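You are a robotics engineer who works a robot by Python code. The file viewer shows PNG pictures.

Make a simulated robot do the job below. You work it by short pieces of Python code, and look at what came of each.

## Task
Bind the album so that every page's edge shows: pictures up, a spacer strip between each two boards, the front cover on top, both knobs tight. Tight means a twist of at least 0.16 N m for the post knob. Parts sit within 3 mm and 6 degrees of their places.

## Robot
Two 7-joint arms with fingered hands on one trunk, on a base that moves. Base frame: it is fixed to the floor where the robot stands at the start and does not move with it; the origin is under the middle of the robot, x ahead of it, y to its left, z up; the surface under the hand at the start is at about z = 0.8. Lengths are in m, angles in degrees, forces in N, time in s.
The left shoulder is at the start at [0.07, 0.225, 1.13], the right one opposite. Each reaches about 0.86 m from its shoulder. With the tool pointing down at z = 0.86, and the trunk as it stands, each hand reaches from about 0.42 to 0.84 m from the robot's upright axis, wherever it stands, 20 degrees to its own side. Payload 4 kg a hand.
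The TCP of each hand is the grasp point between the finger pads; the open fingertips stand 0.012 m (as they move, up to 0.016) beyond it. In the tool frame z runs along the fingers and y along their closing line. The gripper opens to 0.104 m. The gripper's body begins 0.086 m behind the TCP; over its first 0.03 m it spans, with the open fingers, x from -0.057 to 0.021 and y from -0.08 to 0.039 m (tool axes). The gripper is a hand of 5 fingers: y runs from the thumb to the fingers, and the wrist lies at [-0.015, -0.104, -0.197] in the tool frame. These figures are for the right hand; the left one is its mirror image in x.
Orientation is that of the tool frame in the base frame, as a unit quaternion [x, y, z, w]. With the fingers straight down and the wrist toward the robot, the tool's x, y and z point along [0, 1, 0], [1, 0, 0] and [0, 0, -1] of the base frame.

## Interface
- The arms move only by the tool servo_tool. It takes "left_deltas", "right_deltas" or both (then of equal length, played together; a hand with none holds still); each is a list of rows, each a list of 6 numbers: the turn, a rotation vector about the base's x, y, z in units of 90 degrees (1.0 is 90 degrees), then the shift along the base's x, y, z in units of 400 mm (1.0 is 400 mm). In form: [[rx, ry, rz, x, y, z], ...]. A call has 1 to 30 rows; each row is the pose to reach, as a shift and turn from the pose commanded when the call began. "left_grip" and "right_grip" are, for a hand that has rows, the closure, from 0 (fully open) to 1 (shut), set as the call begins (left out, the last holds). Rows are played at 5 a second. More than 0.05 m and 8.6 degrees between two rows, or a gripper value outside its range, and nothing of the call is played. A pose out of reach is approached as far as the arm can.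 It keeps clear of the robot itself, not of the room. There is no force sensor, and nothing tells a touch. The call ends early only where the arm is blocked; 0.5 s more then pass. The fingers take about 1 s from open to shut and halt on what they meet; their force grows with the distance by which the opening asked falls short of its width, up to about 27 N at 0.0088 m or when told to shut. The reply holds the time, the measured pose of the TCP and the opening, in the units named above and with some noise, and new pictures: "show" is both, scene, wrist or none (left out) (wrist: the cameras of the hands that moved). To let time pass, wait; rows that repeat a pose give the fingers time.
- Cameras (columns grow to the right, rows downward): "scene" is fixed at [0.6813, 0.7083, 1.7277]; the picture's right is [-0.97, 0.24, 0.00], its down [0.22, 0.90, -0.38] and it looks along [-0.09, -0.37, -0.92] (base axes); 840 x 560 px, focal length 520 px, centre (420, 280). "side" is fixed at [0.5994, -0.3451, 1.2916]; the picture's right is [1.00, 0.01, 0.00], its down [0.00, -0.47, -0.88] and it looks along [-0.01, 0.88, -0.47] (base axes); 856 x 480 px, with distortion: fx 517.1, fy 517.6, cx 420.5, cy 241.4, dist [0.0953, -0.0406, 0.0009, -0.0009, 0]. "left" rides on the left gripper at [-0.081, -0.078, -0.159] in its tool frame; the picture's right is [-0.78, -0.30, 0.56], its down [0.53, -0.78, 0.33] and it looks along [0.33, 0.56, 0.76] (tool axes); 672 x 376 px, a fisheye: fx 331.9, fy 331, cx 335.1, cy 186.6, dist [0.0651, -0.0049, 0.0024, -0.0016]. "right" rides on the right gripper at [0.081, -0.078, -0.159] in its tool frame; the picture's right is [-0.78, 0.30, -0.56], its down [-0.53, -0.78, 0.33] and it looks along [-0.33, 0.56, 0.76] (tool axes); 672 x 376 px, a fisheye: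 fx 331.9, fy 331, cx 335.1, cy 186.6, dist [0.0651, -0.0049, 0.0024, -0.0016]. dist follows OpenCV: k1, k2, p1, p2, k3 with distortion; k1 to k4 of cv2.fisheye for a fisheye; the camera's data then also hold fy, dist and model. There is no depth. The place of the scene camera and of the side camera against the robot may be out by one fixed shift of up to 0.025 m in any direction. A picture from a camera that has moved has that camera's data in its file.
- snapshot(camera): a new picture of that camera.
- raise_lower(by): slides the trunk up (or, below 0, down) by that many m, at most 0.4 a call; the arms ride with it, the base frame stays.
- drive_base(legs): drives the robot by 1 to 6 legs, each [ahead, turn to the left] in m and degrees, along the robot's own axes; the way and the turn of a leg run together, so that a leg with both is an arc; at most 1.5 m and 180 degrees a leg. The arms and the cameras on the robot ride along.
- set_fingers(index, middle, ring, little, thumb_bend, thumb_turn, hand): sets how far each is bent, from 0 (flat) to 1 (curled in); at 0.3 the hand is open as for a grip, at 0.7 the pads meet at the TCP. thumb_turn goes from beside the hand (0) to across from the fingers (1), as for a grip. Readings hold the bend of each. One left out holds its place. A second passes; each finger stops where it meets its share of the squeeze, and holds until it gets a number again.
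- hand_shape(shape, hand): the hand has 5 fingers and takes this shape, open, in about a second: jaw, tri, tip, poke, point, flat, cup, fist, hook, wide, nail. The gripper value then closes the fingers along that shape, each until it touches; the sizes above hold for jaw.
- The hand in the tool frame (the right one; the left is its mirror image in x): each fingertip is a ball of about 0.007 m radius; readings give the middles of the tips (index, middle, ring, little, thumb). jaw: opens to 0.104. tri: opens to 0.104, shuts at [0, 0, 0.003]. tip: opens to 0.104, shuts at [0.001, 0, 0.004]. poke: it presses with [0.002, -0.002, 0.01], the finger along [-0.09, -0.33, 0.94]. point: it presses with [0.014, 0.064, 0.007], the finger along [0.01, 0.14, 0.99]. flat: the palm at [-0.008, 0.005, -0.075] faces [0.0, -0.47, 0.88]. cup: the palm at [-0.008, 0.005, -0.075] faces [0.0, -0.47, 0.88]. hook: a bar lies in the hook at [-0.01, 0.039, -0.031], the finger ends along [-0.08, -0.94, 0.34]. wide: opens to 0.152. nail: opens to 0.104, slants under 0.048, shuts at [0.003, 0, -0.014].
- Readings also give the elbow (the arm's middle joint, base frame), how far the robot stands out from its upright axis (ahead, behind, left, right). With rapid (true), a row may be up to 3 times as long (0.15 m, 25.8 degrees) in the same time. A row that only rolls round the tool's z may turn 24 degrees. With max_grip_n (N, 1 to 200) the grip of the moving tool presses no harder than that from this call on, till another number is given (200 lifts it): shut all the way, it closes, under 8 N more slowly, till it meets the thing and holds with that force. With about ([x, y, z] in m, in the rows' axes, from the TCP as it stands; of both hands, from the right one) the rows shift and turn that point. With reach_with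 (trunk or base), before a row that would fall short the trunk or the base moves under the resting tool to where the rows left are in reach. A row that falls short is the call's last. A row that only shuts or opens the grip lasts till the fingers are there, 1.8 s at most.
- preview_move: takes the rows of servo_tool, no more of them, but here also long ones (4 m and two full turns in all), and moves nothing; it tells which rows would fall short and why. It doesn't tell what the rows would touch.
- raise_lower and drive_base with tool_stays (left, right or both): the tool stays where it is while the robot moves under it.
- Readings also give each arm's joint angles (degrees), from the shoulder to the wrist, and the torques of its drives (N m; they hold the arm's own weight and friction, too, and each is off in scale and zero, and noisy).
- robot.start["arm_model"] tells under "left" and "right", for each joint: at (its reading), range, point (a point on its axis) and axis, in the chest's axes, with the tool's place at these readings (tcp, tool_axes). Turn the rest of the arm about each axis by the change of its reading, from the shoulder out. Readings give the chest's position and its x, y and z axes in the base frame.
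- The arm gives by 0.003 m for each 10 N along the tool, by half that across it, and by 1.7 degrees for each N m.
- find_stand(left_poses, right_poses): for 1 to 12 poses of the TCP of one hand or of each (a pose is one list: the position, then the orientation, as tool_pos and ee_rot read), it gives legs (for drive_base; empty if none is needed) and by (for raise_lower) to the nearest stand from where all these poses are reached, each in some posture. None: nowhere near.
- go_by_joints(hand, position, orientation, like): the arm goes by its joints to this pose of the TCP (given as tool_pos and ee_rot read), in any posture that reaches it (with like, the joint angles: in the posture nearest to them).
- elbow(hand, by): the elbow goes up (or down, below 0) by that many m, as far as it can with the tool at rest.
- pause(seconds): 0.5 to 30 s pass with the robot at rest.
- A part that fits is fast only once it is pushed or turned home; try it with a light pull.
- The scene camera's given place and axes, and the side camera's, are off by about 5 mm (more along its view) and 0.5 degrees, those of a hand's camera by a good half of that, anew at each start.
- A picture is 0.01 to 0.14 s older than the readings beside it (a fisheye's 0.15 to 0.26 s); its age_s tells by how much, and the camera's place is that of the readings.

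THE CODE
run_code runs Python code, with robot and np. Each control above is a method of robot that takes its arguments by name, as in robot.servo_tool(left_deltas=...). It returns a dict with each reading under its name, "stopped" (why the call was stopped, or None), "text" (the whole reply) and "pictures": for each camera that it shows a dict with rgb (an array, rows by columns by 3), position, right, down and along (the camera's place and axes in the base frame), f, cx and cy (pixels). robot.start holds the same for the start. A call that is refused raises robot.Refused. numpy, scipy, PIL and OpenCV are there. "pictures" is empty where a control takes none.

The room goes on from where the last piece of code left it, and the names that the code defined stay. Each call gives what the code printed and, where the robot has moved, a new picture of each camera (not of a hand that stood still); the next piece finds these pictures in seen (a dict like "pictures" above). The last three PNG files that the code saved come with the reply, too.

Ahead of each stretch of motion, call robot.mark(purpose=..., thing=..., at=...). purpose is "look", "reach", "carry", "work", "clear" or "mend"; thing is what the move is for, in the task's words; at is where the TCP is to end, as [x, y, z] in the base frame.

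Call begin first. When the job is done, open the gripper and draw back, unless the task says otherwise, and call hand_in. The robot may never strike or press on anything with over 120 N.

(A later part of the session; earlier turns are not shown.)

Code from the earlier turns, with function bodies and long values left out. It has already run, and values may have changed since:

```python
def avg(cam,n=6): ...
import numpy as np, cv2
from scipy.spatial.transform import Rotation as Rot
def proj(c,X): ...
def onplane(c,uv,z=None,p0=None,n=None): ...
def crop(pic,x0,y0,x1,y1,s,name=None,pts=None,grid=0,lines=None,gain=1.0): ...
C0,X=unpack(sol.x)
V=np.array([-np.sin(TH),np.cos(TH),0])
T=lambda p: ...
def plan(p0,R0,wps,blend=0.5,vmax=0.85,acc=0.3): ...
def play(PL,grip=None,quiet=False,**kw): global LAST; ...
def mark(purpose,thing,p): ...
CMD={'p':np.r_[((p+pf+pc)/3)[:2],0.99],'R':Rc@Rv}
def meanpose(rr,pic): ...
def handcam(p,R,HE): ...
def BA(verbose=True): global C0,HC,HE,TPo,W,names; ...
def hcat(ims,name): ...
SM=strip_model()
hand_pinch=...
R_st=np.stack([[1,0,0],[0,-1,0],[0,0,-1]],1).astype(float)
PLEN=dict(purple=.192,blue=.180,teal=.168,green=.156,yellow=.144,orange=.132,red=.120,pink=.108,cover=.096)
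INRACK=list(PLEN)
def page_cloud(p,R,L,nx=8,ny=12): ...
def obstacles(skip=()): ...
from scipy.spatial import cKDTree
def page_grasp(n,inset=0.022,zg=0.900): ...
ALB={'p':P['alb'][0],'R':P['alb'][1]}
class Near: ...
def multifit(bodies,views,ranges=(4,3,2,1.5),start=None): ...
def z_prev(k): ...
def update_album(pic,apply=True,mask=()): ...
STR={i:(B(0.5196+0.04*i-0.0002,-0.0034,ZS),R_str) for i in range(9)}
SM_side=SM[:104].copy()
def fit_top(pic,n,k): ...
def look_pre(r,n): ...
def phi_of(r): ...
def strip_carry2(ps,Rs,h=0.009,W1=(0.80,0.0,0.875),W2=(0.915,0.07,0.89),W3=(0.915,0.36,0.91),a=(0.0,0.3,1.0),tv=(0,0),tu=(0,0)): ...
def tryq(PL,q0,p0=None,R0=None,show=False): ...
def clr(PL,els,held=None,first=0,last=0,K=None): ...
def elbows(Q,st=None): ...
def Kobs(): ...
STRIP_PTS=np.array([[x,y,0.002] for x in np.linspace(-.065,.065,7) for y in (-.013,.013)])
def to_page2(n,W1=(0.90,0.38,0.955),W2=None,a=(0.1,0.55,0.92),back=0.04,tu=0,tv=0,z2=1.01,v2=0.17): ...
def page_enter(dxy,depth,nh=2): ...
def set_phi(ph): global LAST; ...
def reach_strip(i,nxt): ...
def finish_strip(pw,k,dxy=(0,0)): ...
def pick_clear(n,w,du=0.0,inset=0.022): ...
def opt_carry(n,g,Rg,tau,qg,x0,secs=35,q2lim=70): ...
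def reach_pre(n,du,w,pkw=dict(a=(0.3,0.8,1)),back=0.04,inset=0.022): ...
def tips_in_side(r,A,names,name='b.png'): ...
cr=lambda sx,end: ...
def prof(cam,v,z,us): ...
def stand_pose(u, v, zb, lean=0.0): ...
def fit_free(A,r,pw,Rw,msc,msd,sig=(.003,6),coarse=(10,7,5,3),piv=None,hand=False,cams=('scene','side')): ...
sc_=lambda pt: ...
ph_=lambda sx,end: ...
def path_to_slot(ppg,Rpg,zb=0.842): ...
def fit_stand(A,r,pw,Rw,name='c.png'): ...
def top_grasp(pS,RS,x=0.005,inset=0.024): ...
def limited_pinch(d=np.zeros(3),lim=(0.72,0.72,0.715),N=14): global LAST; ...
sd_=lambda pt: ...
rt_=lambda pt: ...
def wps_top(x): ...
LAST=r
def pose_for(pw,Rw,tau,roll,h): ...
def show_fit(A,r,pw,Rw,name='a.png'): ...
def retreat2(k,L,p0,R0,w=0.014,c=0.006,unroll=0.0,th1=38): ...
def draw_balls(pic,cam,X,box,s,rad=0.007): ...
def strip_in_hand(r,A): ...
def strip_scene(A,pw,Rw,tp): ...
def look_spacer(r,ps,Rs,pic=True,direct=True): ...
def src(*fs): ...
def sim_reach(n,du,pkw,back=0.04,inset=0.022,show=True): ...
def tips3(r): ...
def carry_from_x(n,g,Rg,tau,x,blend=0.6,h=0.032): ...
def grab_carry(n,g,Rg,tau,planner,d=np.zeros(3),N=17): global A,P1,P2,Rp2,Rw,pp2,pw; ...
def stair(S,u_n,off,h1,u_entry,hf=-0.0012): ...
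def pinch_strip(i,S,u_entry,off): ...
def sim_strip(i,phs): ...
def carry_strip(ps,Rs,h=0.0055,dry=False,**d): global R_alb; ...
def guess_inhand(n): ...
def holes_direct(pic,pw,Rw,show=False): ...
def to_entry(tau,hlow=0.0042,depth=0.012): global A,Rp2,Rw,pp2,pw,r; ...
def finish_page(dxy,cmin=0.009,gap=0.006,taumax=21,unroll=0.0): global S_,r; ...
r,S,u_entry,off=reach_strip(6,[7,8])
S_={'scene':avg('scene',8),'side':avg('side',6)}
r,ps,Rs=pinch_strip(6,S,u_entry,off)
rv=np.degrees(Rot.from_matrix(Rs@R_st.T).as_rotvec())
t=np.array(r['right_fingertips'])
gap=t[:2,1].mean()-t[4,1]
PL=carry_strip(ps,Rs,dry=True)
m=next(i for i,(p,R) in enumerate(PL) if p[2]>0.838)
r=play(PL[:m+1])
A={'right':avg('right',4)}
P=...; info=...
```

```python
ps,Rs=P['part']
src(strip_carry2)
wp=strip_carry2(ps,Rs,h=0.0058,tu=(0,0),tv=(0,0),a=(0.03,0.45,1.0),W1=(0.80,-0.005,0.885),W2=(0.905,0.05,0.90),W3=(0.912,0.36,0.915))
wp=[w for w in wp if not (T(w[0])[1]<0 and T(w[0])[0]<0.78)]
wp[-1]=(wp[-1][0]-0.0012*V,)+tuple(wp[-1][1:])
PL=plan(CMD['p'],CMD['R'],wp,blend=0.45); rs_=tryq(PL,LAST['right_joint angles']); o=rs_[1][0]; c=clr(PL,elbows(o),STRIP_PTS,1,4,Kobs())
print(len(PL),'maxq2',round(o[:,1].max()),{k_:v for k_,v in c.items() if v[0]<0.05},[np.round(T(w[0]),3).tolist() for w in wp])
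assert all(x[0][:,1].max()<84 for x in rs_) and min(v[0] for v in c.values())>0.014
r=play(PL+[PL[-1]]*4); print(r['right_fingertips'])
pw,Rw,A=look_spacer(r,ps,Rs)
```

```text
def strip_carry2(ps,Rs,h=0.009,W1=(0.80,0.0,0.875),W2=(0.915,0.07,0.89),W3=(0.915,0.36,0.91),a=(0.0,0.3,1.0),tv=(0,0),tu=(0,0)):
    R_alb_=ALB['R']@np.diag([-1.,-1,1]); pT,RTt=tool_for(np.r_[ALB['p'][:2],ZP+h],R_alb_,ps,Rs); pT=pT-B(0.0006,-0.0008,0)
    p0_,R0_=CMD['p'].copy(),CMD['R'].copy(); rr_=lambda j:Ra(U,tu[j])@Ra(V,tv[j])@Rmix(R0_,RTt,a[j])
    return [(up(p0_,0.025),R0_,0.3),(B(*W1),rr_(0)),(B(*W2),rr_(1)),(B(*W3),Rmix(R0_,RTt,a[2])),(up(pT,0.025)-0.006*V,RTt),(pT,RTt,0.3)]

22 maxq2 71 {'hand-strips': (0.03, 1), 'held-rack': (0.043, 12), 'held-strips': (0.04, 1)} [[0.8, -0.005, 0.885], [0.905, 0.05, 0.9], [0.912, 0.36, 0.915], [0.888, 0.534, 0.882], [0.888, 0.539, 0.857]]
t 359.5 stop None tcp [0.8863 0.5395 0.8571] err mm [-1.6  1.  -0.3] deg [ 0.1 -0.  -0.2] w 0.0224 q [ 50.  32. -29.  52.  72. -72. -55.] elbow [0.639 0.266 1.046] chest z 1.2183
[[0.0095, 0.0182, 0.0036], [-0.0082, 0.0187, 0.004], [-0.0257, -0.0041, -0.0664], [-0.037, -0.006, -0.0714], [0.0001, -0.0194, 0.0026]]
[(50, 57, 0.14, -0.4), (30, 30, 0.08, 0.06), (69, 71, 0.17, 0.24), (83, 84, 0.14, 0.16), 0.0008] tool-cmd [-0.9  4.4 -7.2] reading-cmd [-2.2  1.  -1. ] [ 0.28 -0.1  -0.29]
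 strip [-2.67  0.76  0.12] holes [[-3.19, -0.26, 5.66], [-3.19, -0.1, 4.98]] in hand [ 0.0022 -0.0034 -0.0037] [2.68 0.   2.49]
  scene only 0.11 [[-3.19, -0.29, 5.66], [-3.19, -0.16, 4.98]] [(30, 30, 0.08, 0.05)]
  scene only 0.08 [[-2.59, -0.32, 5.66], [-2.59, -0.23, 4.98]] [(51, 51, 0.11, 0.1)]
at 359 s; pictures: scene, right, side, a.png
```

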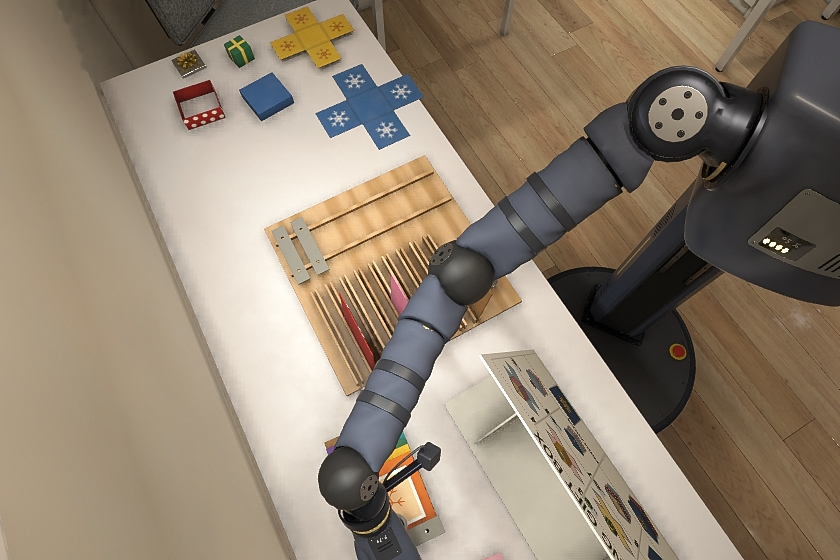

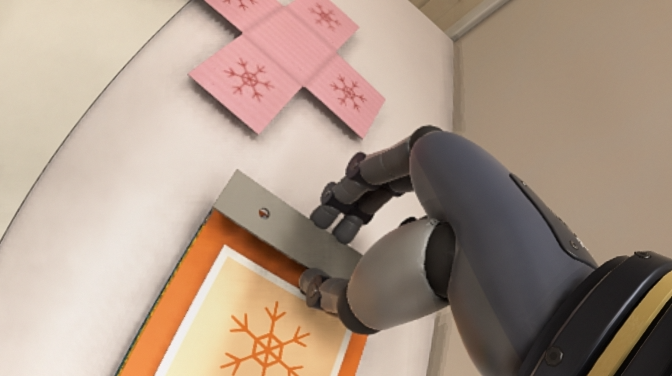

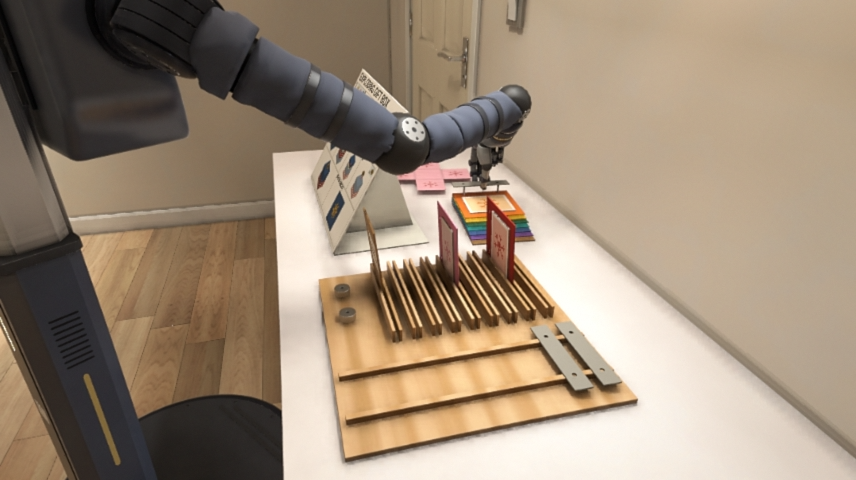

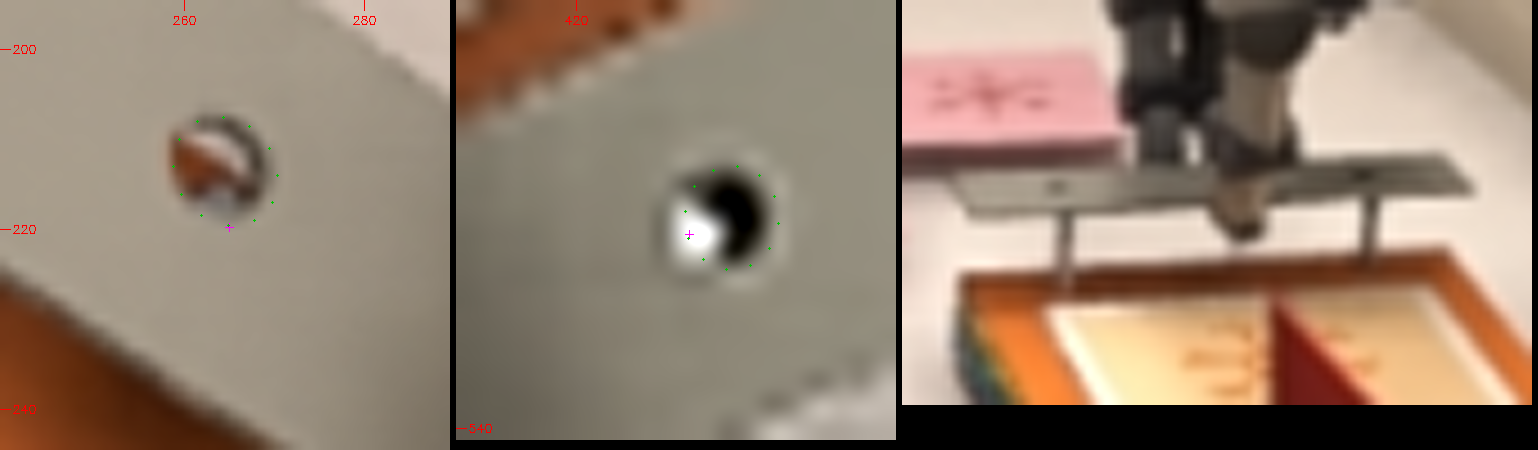

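```python
p1=CMD['p']+ALB['R']@np.array([0.0012,0.0004,-0.0008])
r=play([(p1,CMD['R'])]*3)
pw,Rw,A=look_spacer(r,ps,Rs)
```

```text
t 360.8 stop None tcp [0.8898 0.5396 0.8553] err mm [ 0.7  0.8 -1.3] deg [ 0.  -0.   0.3] w 0.0224 q [ 51.  31. -29.  51.  72. -72. -56.] elbow [0.639 0.269 1.05 ] chest z 1.2184
[(43, 50, 0.2, -0.75), (30, 30, 0.07, 0.07), (70, 71, 0.2, 0.42), (71, 87, 0.3, 0.26), 0.003] tool-cmd [  1.5   6.8 -14.3] reading-cmd [-0.   0.9 -0.9] [ 0.27 -0.16 -0.04]
 strip [-5.53  1.07  0.51] holes [[-0.07, -0.97, 5.15], [-0.07, -0.28, 4.42]] in hand [ 0.0027 -0.0068 -0.0111] [5.55 0.16 2.35]
  scene only 0.58 [[-0.07, -0.96, 5.15], [-0.07, -0.19, 4.41]] [(30, 30, 0.06, 0.06)]
  scene only 0.55 [[-0.3, -1.02, 5.16], [-0.3, -0.28, 4.42]] [(50, 52, 0.08, 0.06)]
at 361 s; pictures: scene, right, side, a.png
```

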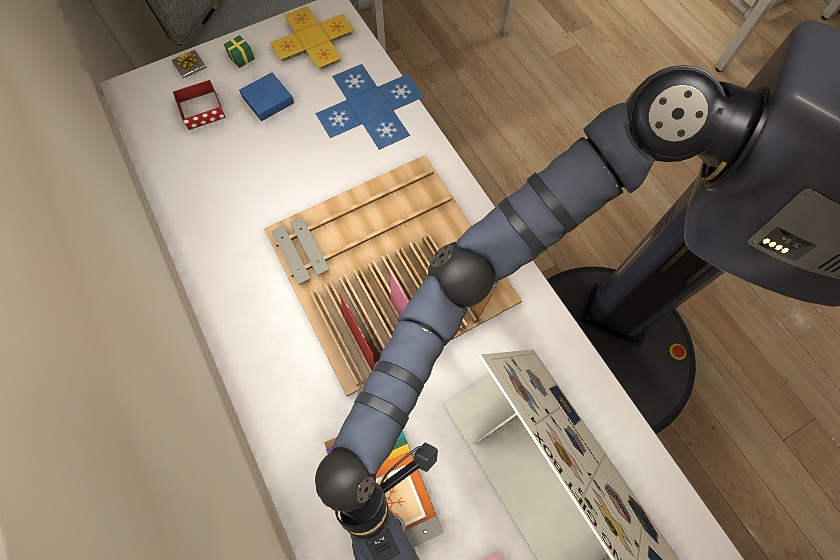

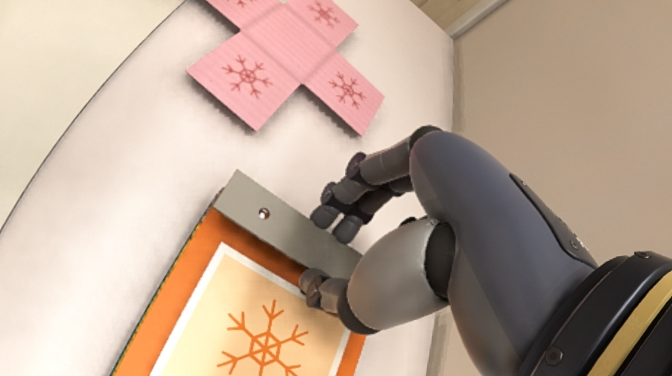

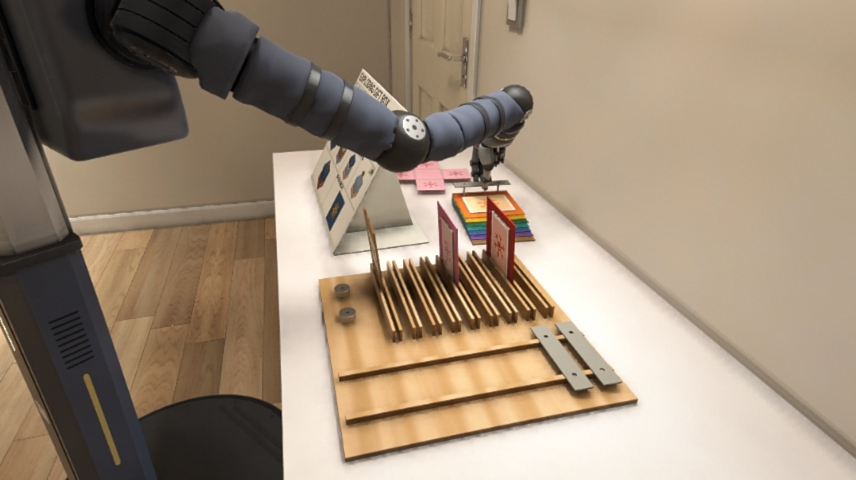

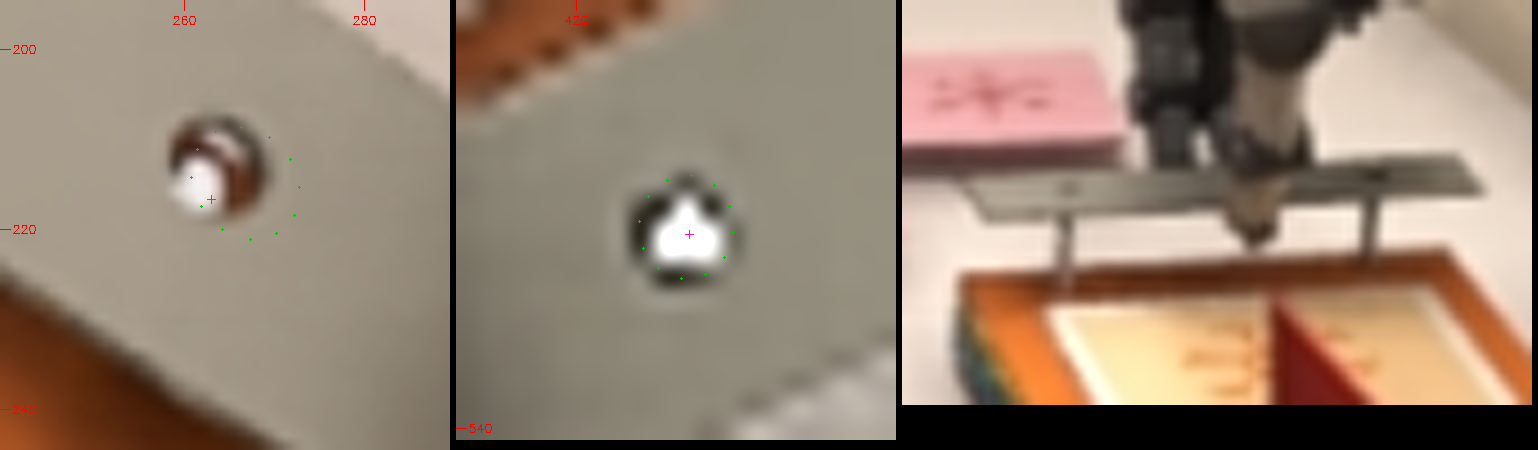

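```python
hc0=handcam(np.zeros(3),np.eye(3),HE)
def ray_pt(uv,z): return onplane(hc0,np.array([uv],float),z=z)[0]
def herr(hole,tip,d,z0=0.003):
    e=ray_pt(hole,z0)-ray_pt(tip,z0+d); return np.round(np.array([-e[0],e[1]])*1000,2)   # album x = -tool x
print('s4 threaded',[(d,herr((265.6,217.8),(272.8,213.2),d/1000).tolist()) for d in (-8,-9,-10,-11)])
print('s4 before',[(d,herr((265.6,217.7),(264.5,218.2),d/1000).tolist()) for d in (4.5,3.5,2.5,1.5)])
print('s5 before',[(d,herr((262.2,217.5),(259.3,217.8),d/1000).tolist()) for d in (4.5,3.5,2.5,1.5)])
print('s5 caught?',[(d,herr((262.7,217.8),(269.2,214.7),d/1000).tolist()) for d in (-5.5,-6.5,-7.5,-8.5)])
print('now',[(d,herr((263.8,213.3),(261.7,215.0),d/1000).tolist()) for d in (5.5,4.5,3.5,2.5,1.5)])
print(T(meanpose(r,A['right'])[0]),ps)
```

```text
s4 threaded [(-8, [-0.42, -0.69]), (-9, [-0.16, -0.21]), (-10, [0.11, 0.28]), (-11, [0.37, 0.77])]
s4 before [(4.5, [-0.67, -1.46]), (3.5, [-0.42, -1.0]), (2.5, [-0.18, -0.55]), (1.5, [0.06, -0.09])]
s5 before [(4.5, [0.33, -0.98]), (3.5, [0.55, -0.53]), (2.5, [0.78, -0.09]), (1.5, [1.01, 0.36])]
s5 caught? [(-5.5, [-1.1, -0.96]), (-6.5, [-0.84, -0.48]), (-7.5, [-0.59, -0.01]), (-8.5, [-0.34, 0.47])]
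now [(5.5, [-0.64, -1.02]), (4.5, [-0.41, -0.56]), (3.5, [-0.18, -0.11]), (2.5, [0.05, 0.35]), (1.5, [0.28, 0.81])]
[0.889  0.5397 0.8558] [0.0007 0.0005 0.004 ]
at 361 s; pictures: none, as the robot has not moved
```

```python
def spacer_fit(A,r,ps,Rs):
    tp=meanpose(r,A['right']); p0,R0=tp[0]+tp[1]@ps,tp[1]@Rs
    uv=proj(C0['scene'],[tp[0]])[0]
    m_sc=[uv+np.array([(-80,-60),(-8,-60),(8,-12),(20,8),(30,40),(-80,40)])]
    uv=proj(C0['side'],[tp[0]])[0]
    m_sd=[uv+np.array([(-12,-30),(9,-30),(9,12),(-12,12)])]
    bod={'tool':(*tp,[.002,.002,.0003]+[.12]*3),'part':(p0,R0,[.003,.003,.001,1,1.0,3])}
    views=[(A['right']['rgbf'],'tool',SM,'part',hand_pinch,0.6),(A['scene']['rgbf'],C0['scene'],SM[:84],'part',m_sc,0.25),(Near(A['side']['rgbf']),C0['side'],SM_side,'part',m_sd,0.4)]
    P,info=multifit(bod,views)
    return P,info,tp
r=page_enter((0.2,0.2),0.0112)
print(r['right_fingertips'])
pw,Rw,A=look_spacer(r,ps,Rs)
```

```text
t 362.9 stop None tcp [0.8877 0.5391 0.8444] err mm [-1.6  0.  -1. ] deg [ 0.  -0.   0.3] w 0.0224 q [ 50.  31. -29.  49.  72. -71. -58.] elbow [0.636 0.272 1.048] chest z 1.2183
[[0.0095, 0.0182, 0.0036], [-0.0082, 0.0187, 0.004], [-0.0257, -0.0041, -0.0664], [-0.037, -0.006, -0.0714], [0.0001, -0.0194, 0.0026]]
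[(50, 57, 0.14, -0.1), (29, 29, 0.08, 0.04), (63, 71, 0.29, 0.31)] tool-cmd [ 0.5  0.  -0.9] reading-cmd [-1.1 -0.1 -1. ] [ 0.17 -0.04  0.24]
 strip [1.26 1.08 0.02] holes [[1.03, -0.52, -6.63], [1.01, -0.47, -8.31]] in hand [ 0.001  -0.0002  0.0033] [-1.34  0.57  3.1 ]
  scene only -0.08 [[1.03, -0.52, -6.63], [1.01, -0.62, -8.31]] [(29, 29, 0.08, 0.04)]
  scene only -0.08 [[1.82, -0.49, -6.65], [1.8, -0.59, -8.33]] [(50, 50, 0.09, 0.05)]
at 363 s; pictures: scene, right, side, a.png
```

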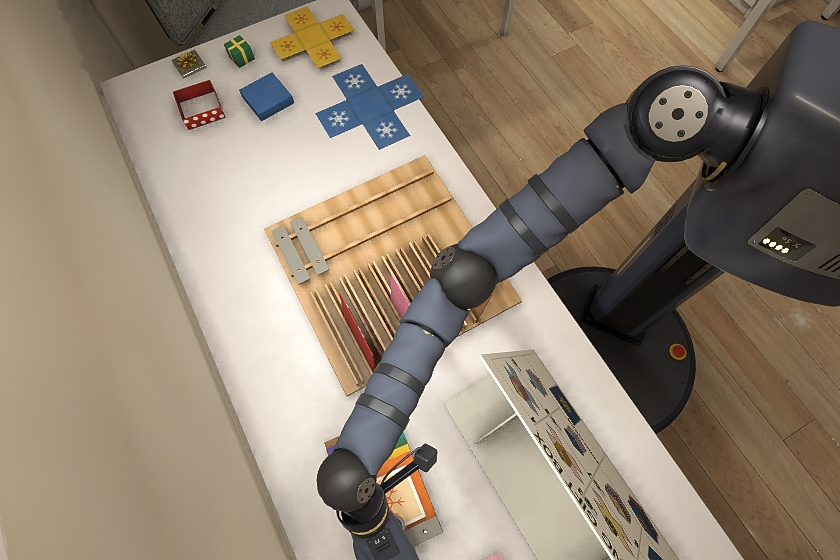

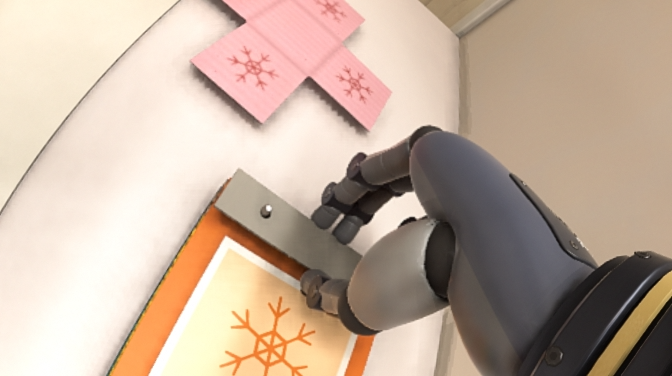

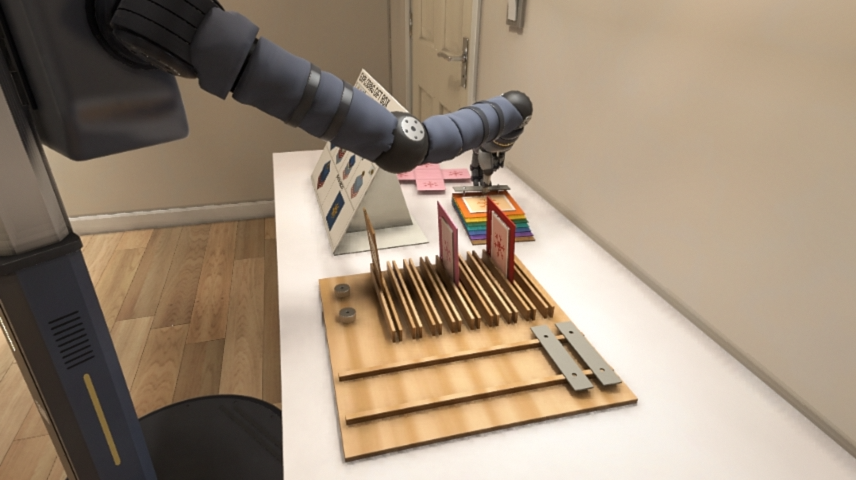

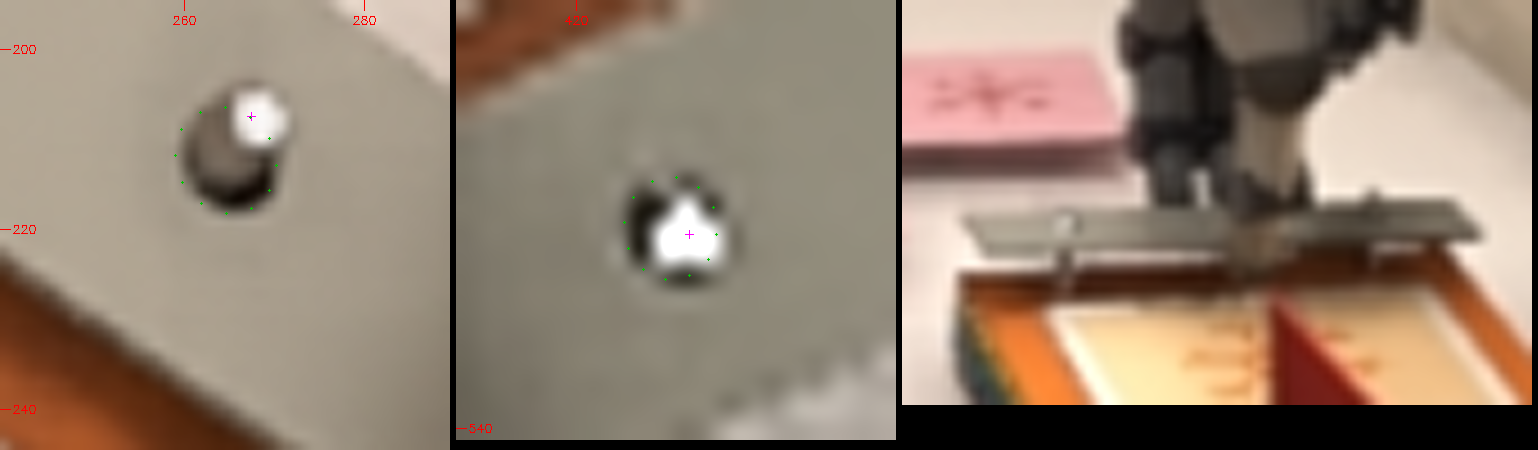

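```python
k=7
r=finish_strip(pw,7)
print(np.round(r['right_joint angles']),phi_of(r))
n='red'
print(pick_clear(n,0.016,0,0.022))
for pkw in (dict(a=(0.3,0.8,1)),dict(a=(0.3,0.8,1),W1=(0.91,0.36,0.93),W2=(0.90,0.14,0.95)),dict(a=(0.3,0.8,1),W1=(0.915,0.36,0.92),W2=(0.91,0.12,0.93))):
    g,Rg,qg=sim_reach(n,0,pkw,inset=0.022)
```

```text
t 365.5 stop None tcp [0.8894 0.5393 0.885 ] err mm [0.1 0.3 0. ] deg [ 0.  -0.   0.3] w 0.0327 q [ 52.  33. -30.  54.  73. -74. -53.] elbow [0.642 0.263 1.06 ] chest z 1.2188
[ 52.  33. -30.  54.  73. -74. -53.] 43.0
{'fingers-red': np.float64(5.3), 'thumb-red': np.float64(5.2)}
{'a': (0.3, 0.8, 1)} 20 [[-17, 33, 44, 65, 132, -69, -16], [-17, 33, 44, 65, 132, -69, -16], [-12, 29, 50, 65, 122, -74, -12]] maxq2 55 minq6 -82 {'hand-rack': (0.03, 16)}
{'a': (0.3, 0.8, 1), 'W1': (0.91, 0.36, 0.93), 'W2': (0.9, 0.14, 0.95)} 20 [[-20, 36, 39, 65, 141, -66, -20], [19, 49, 24, 2, 132, -100, -39], [19, 49, 35, 3, 121, -100, -39]] maxq2 60 minq6 -103 {'hand-rack': (0.029, 16), 'hand-posts': (0.037, 1)}
{'a': (0.3, 0.8, 1), 'W1': (0.915, 0.36, 0.92), 'W2': (0.91, 0.12, 0.93)} 20 [[-18, 34, 41, 65, 137, -67, -18], [18, 49, 24, 3, 133, -100, -39], [19, 49, 35, 3, 121, -100, -38]] maxq2 59 minq6 -103 {'hand-rack': (0.032, 16), 'hand-posts': (0.035, 1)}
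at 366 s; pictures: scene, right, side, a.png
```

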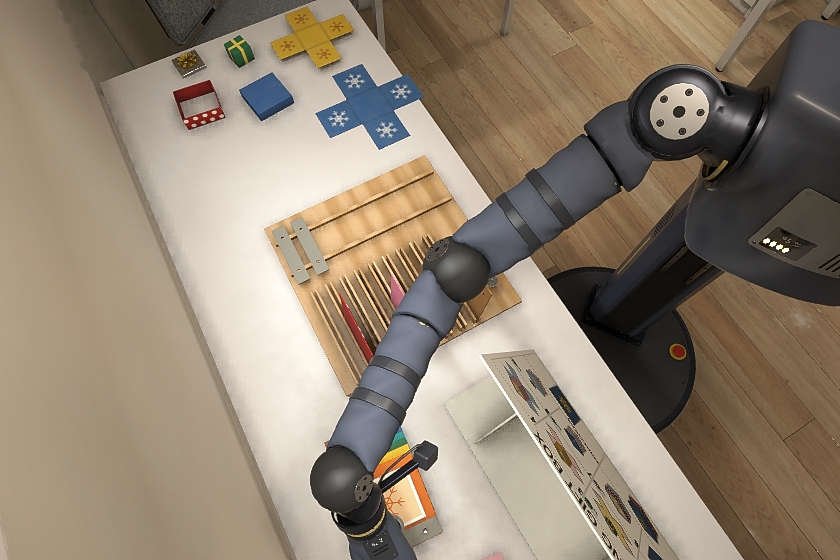

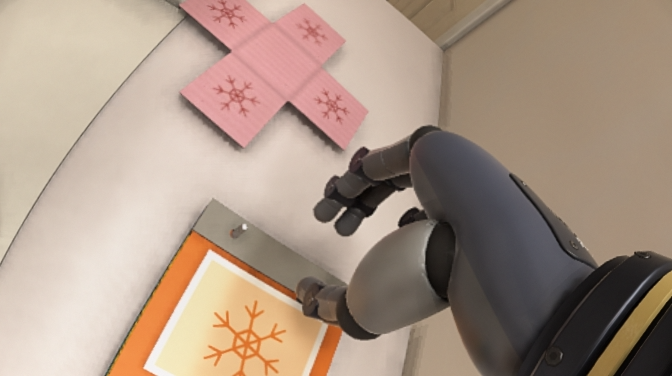

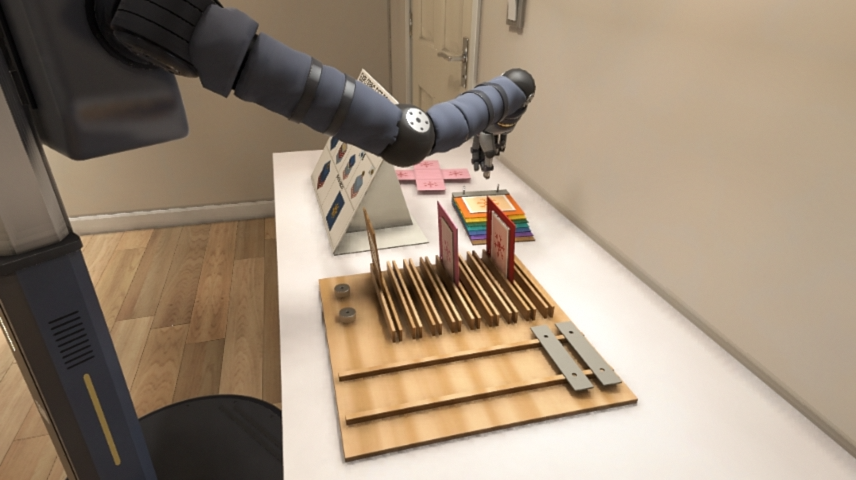

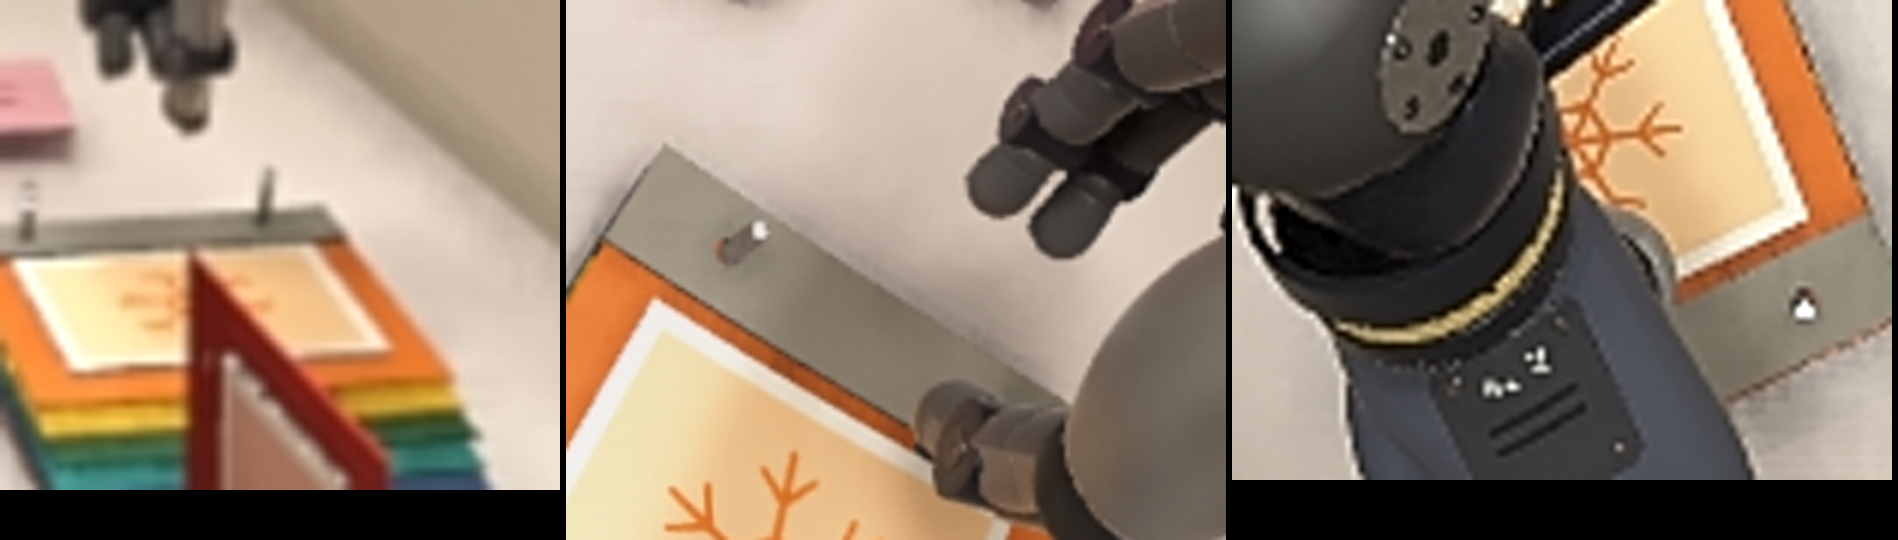

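```python
g,Rg=page_grasp('red'); wp=to_page2('red',a=(0.3,0.8,1))[:-1]; PL=plan(CMD['p'],CMD['R'],wp,blend=0.55); rs_=tryq(PL,LAST['right_joint angles']); mq4=min(x[0][:,3].min() for x in rs_); print('min q4',mq4)
assert mq4>25
r,g,Rg=reach_pre('red',0,0.016,inset=0.022)
A=look_pre(r,'red'); tips_in_side(r,A,['red'])
S_={'scene':avg('scene',8)}; update_album(S_['scene']); ALB['p']+=0.00015*V
```

```text
min q4 54.06381144734896
reach 20 [[-16, 36, 46, 57, 134, -75, -18], [-16, 36, 46, 57, 134, -75, -18], [-12, 34, 51, 57, 126, -78, -15]] {'hand-rack': (0.03, 16)}
t 370.2 stop None tcp [0.7994 0.145  0.9007] err mm [-0.6 -0.3  0.7] deg [-0.1 -0.2  0.2] w 0.0162 q [-16.  36.  47.  58. 132. -76. -18.] elbow [0.427 0.066 0.967] chest z 1.2188
[[0.0096, 0.015, 0.0043], [-0.0078, 0.0152, 0.004], [-0.0251, -0.0078, -0.0554], [-0.0356, -0.0083, -0.0622], [-0.0002, -0.0159, 0.0029]]
tips [[0.8146, 0.1491, 0.9108], [0.816, 0.1488, 0.8935], [0.7845, 0.1476, 0.899]]
red face at z=.9 [0.8    0.1633 0.9   ]
blobs [0.8878 0.5397 0.8476] -5.78 gap 0.08 | with edge [0.8878 0.5394 0.8028] -5.85 [(46, 46, 0.09, 0.28)]
at 370 s; pictures: scene, right, side, a.png, b.png
```

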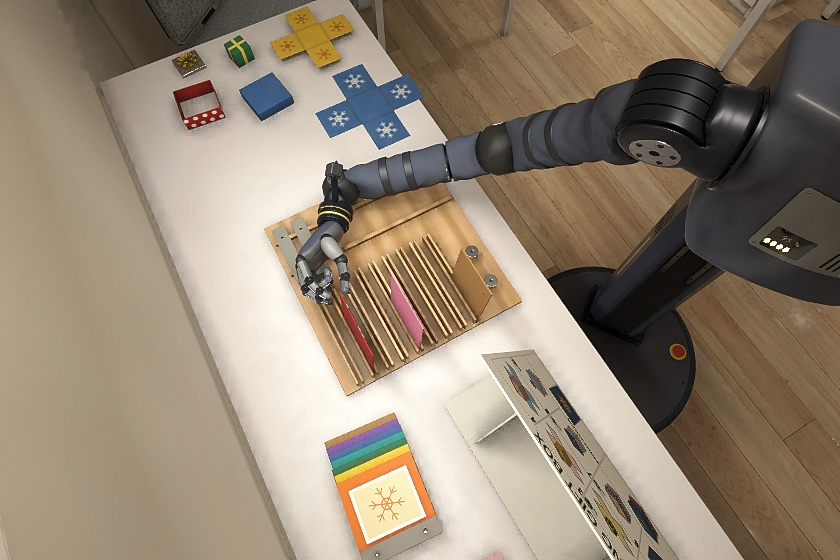

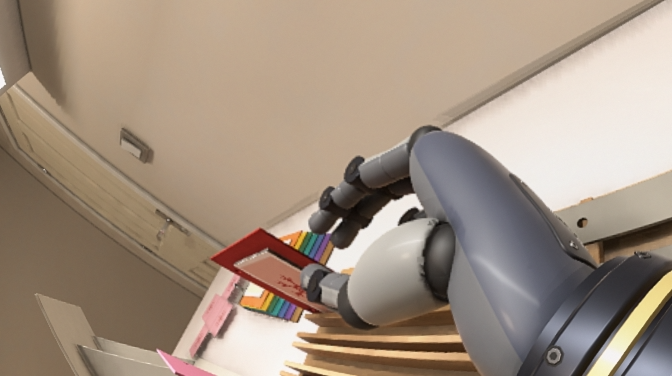

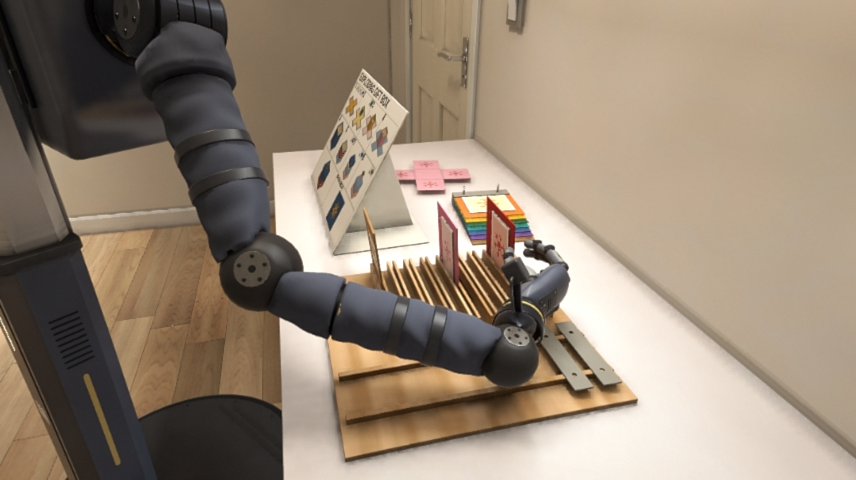

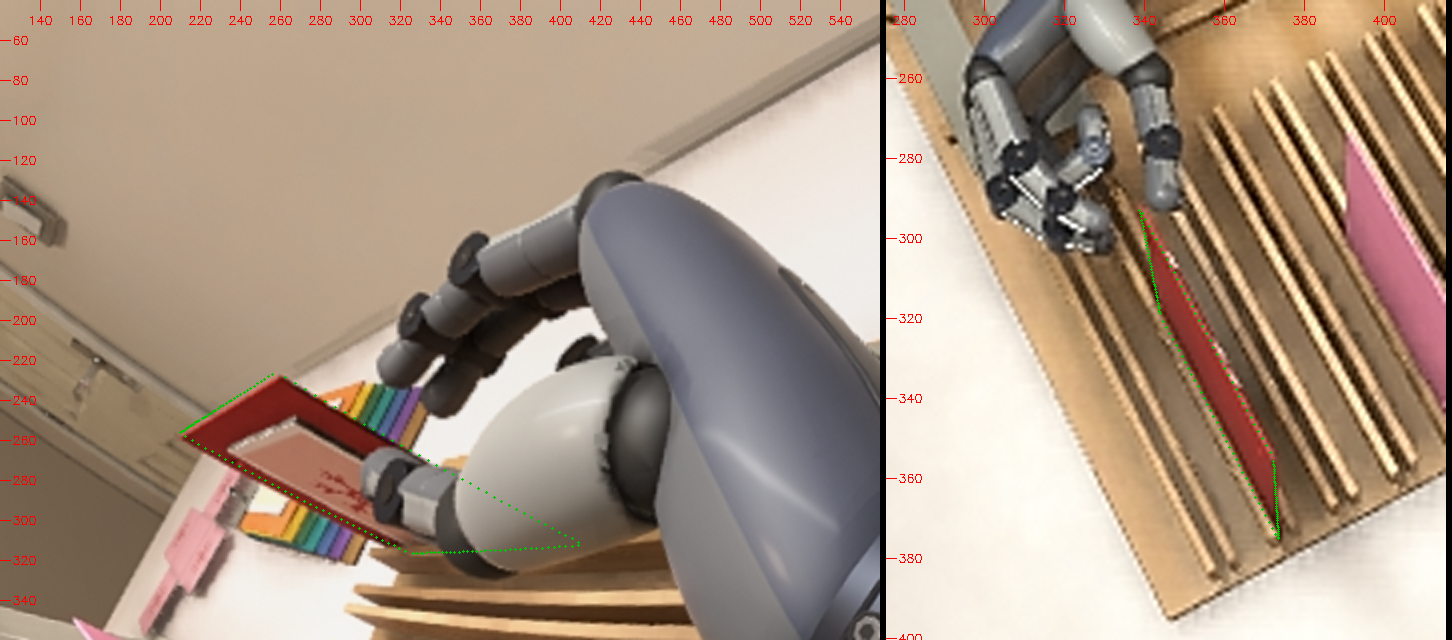

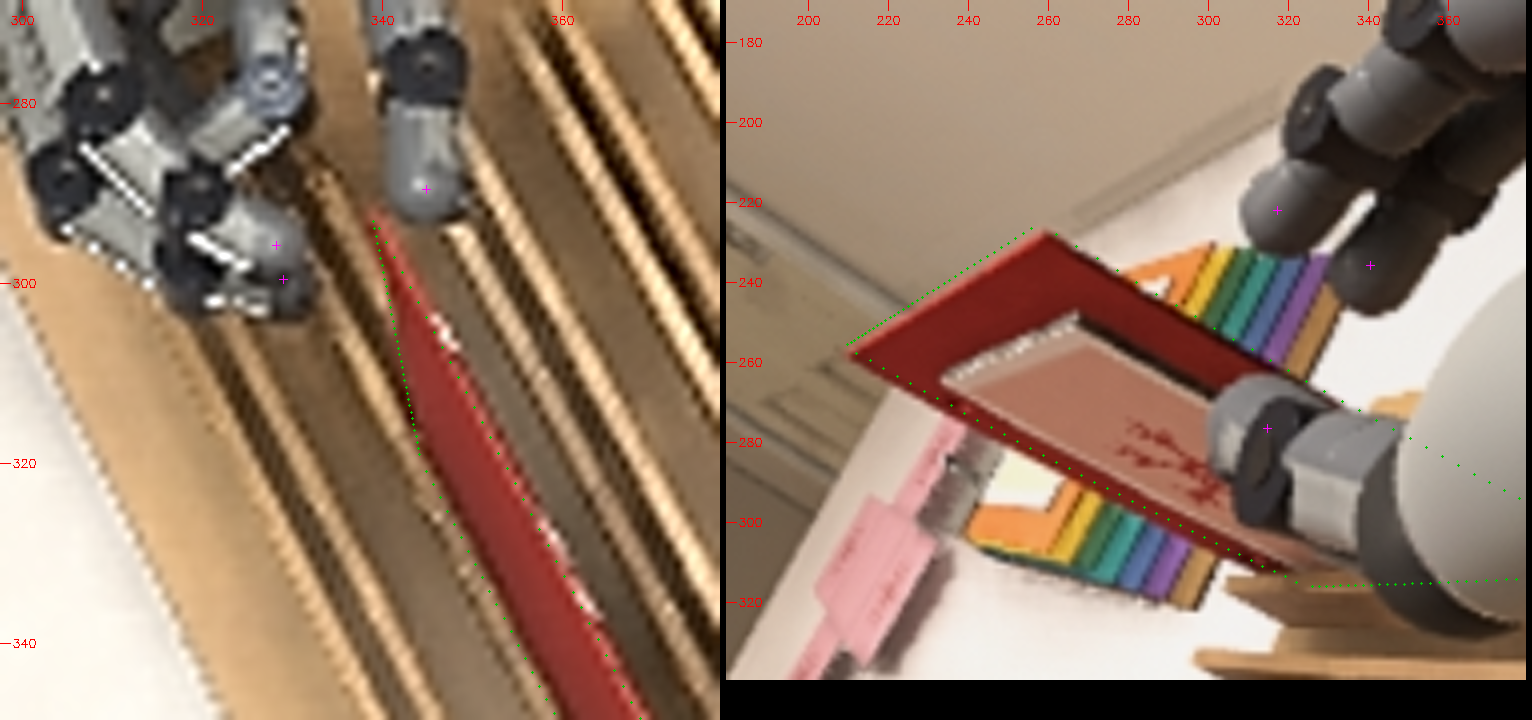

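```python
PLa=plan(CMD['p'],CMD['R'],[(g,Rg,0.3)]); qg=tryq(PLa,r['right_joint angles'])[1][0][-1]; print(np.round(qg))
tau=16; k=7
x0=np.array([0.06,0.86,0.21,0.975,0.15,0.925,0.31,0.955,0.45,0,-3.])
xR=np.array(opt_carry('red',g,Rg,tau,qg,x0,secs=55))
```

```text
[-16.  32.  45.  66. 131. -70. -15.]
1234 evals (np.float64(14.977676842560946), np.float64(12.3), 0, 66, [40.0, 54.0, -35.0, 69.0, 87.0, -69.0, 128.0]) [0.045, 0.866, 0.2, 0.947, 0.112, 0.951, 0.258, 0.909, 0.344, 0.224, 0.08]
at 370 s; pictures: none, as the robot has not moved
```

```python
def album_cloud():
    pts=[]
    for j in range(0,k):
        L=0.204-0.012*j; z=z_prev(j+1)+0.0025
        g_=np.stack(np.meshgrid(np.linspace(-.065,.065,14),np.linspace(.013-L,.013,int(L/0.009)),[0.]),-1).reshape(-1,3); X=ALB['p']+g_@ALB['R'].T; X[:,2]=z; pts.append(T(X))
    return np.concatenate(pts)
_tab=np.stack(np.meshgrid(np.arange(0.43,1.06,0.012),np.arange(-0.15,0.65,0.012),[0.803]),-1).reshape(-1,3); _tabK=cKDTree(_tab)
def Kobs(alb=True):
    O_=obstacles(); rack=[v for k_,v in O_.items() if k_ in INRACK]
    K={'stand':cKDTree(O_['stand']),'rack':cKDTree(np.concatenate(rack+[O_['rails']])),'strips':cKDTree(O_['strips']),'posts':cKDTree(O_['posts'])}
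    if ALBOBS: K['album']=cKDTree(album_cloud()); K['table']=_tabK
    return K
ALBOBS=True
print(np.round(obstacles()['posts'].mean(0),3),T(ALB['p']))
def show_carry(n,x,h=0.03):
    P1,P2=carry_from_x(n,g,Rg,tau,x,h=h); INRACK.remove(n); K=Kobs(); INRACK.append(n); held=page_cloud(*guess_inhand(n),PLEN[n],6,6)
    rs_=tryq(P1+P2,qg,g,Rg); o=rs_[1][0][len(P1):]; print(len(P1),len(P2),[np.round(x_[0][-1]).astype(int).tolist() for x_ in rs_],'maxq2',round(o[:,1].max()),'minq4',round(o[:,3].min()),{k_:v for k_,v in clr(P2,elbows(o),held,0,0,K).items() if v[0]<0.04})
show_carry('red',xR)
xR=np.array(opt_carry('red',g,Rg,tau,qg,xR+np.array([0.005,0,0,0.01,0,-0.01,0.02,0.025,0.05,0,0]),secs=50)); show_carry('red',xR)
```

```text
[0.888 0.54  0.828] [0.8878 0.5395 0.8028]
5 20 [[39, 54, -33, 70, 86, -70, 129], [39, 54, -33, 70, 86, -70, 129], [36, 50, -23, 70, 80, -75, 128]] maxq2 65 minq4 63 {'hand-album': (0.029, 17), 'held-rack': (0.021, 2), 'held-posts': (0.022, 17), 'held-album': (0.003, 9), 'held-table': (0.02, 7)}
750 evals (np.float64(15.004810601016096), np.float64(12.3), 0, 70, [40.0, 55.0, -36.0, 69.0, 88.0, -68.0, 128.0]) [0.045, 0.85, 0.228, 0.946, 0.111, 0.928, 0.322, 0.948, 0.334, 0.126, 0.095]
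5 20 [[40, 55, -35, 70, 87, -69, 129], [40, 55, -35, 70, 87, -69, 129], [36, 50, -24, 70, 80, -74, 128]] maxq2 69 minq4 70 {'hand-album': (0.03, 19), 'held-rack': (0.023, 0), 'held-posts': (0.024, 17), 'held-album': (0.026, 9)}
at 370 s; pictures: none, as the robot has not moved
```

```python
n='red'; k=7
r=grab_carry(n,g,Rg,tau,lambda g_,R_:carry_from_x(n,g_,R_,tau,xR,h=0.03),N=16)
ALBOBS=False
print(holes_direct(A['scene'],pw,Rw))
```

```text
5 20 [[40, 55, -35, 70, 87, -69, 129], [40, 55, -35, 70, 87, -69, 129], [35, 49, -21, 70, 78, -76, 128]] maxq2 69 {'hand-album': (0.03, 19), 'held-rack': (0.023, 0), 'held-posts': (0.024, 17), 'held-album': (0.026, 9)}
t 371.4 stop None tcp [0.7999 0.1855 0.9005] err mm [-0.2  0.2  0.5] deg [-0.1 -0.2  0.2] w 0.0162 q [-17.  32.  44.  66. 132. -69. -16.] elbow [0.409 0.078 0.951] chest z 1.2187
t 372.7 stop None tcp [0.7999 0.1854 0.9005] err mm [-0.1  0.1  0.5] deg [-0.1 -0.2  0.2] w 0.0007 q [-17.  32.  44.  66. 132. -69. -16.] elbow [0.409 0.078 0.951] chest z 1.2187
tips [[8.7, 6.4, 3.1], [-6.5, 4.6, 3.8], [0.4, -7.7, 1.5]] roll 7 pitch 8 [0.71, 0.7, 0.97, 0.99, 0.69, 1.0]
t 374.2 stop None tcp [0.8062 0.1858 0.9443] err mm [ 1.1  0.5 -0.9] deg [-0.1 -0.2  0.2] w 0.0008 q [-20.  34.  47.  74. 132. -66.  -9.] elbow [0.401 0.062 0.964] chest z 1.2187
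tips [[8.7, 6.4, 3.1], [-9.0, 5.4, 4.2], [0.4, -7.7, 1.5]] roll 3 pitch 9 [0.7, 0.7, 1.0, 1.0, 0.69, 1.0]
t 378.9 stop None tcp [0.9076 0.4547 0.9027] err mm [-0.2 -0.7  0.2] deg [-0.3  0.1  0. ] w 0.0008 q [ 41.  55. -37.  70.  88. -68. 129.] elbow [0.621 0.135 1.079] chest z 1.2192
tips [[9.2, 5.3, 3.3], [-9.0, 5.4, 4.2], [0.4, -7.7, 1.5]] roll -0 pitch 10 [0.7, 0.7, 1.0, 1.0, 0.69, 1.0]
[(62, 64, 0.17, 0.23), (134, 138, 0.11, 0.43)] tool [0.9082 0.4557 0.9025] shift [0.0002 0.0008 0.0004]
 page [0.8893 0.5382 0.8806] [-16.85   3.18  -0.43] holes [[1.7, -0.8, 34.15], [1.57, -2.04, 29.87]] in hand [-0.0275 -0.0067  0.0828] [ 3.38 -0.27  2.12]
[[ 2.49 -0.28]
 [ 2.21 -1.49]]
at 379 s; pictures: scene, right, side, a.png
```

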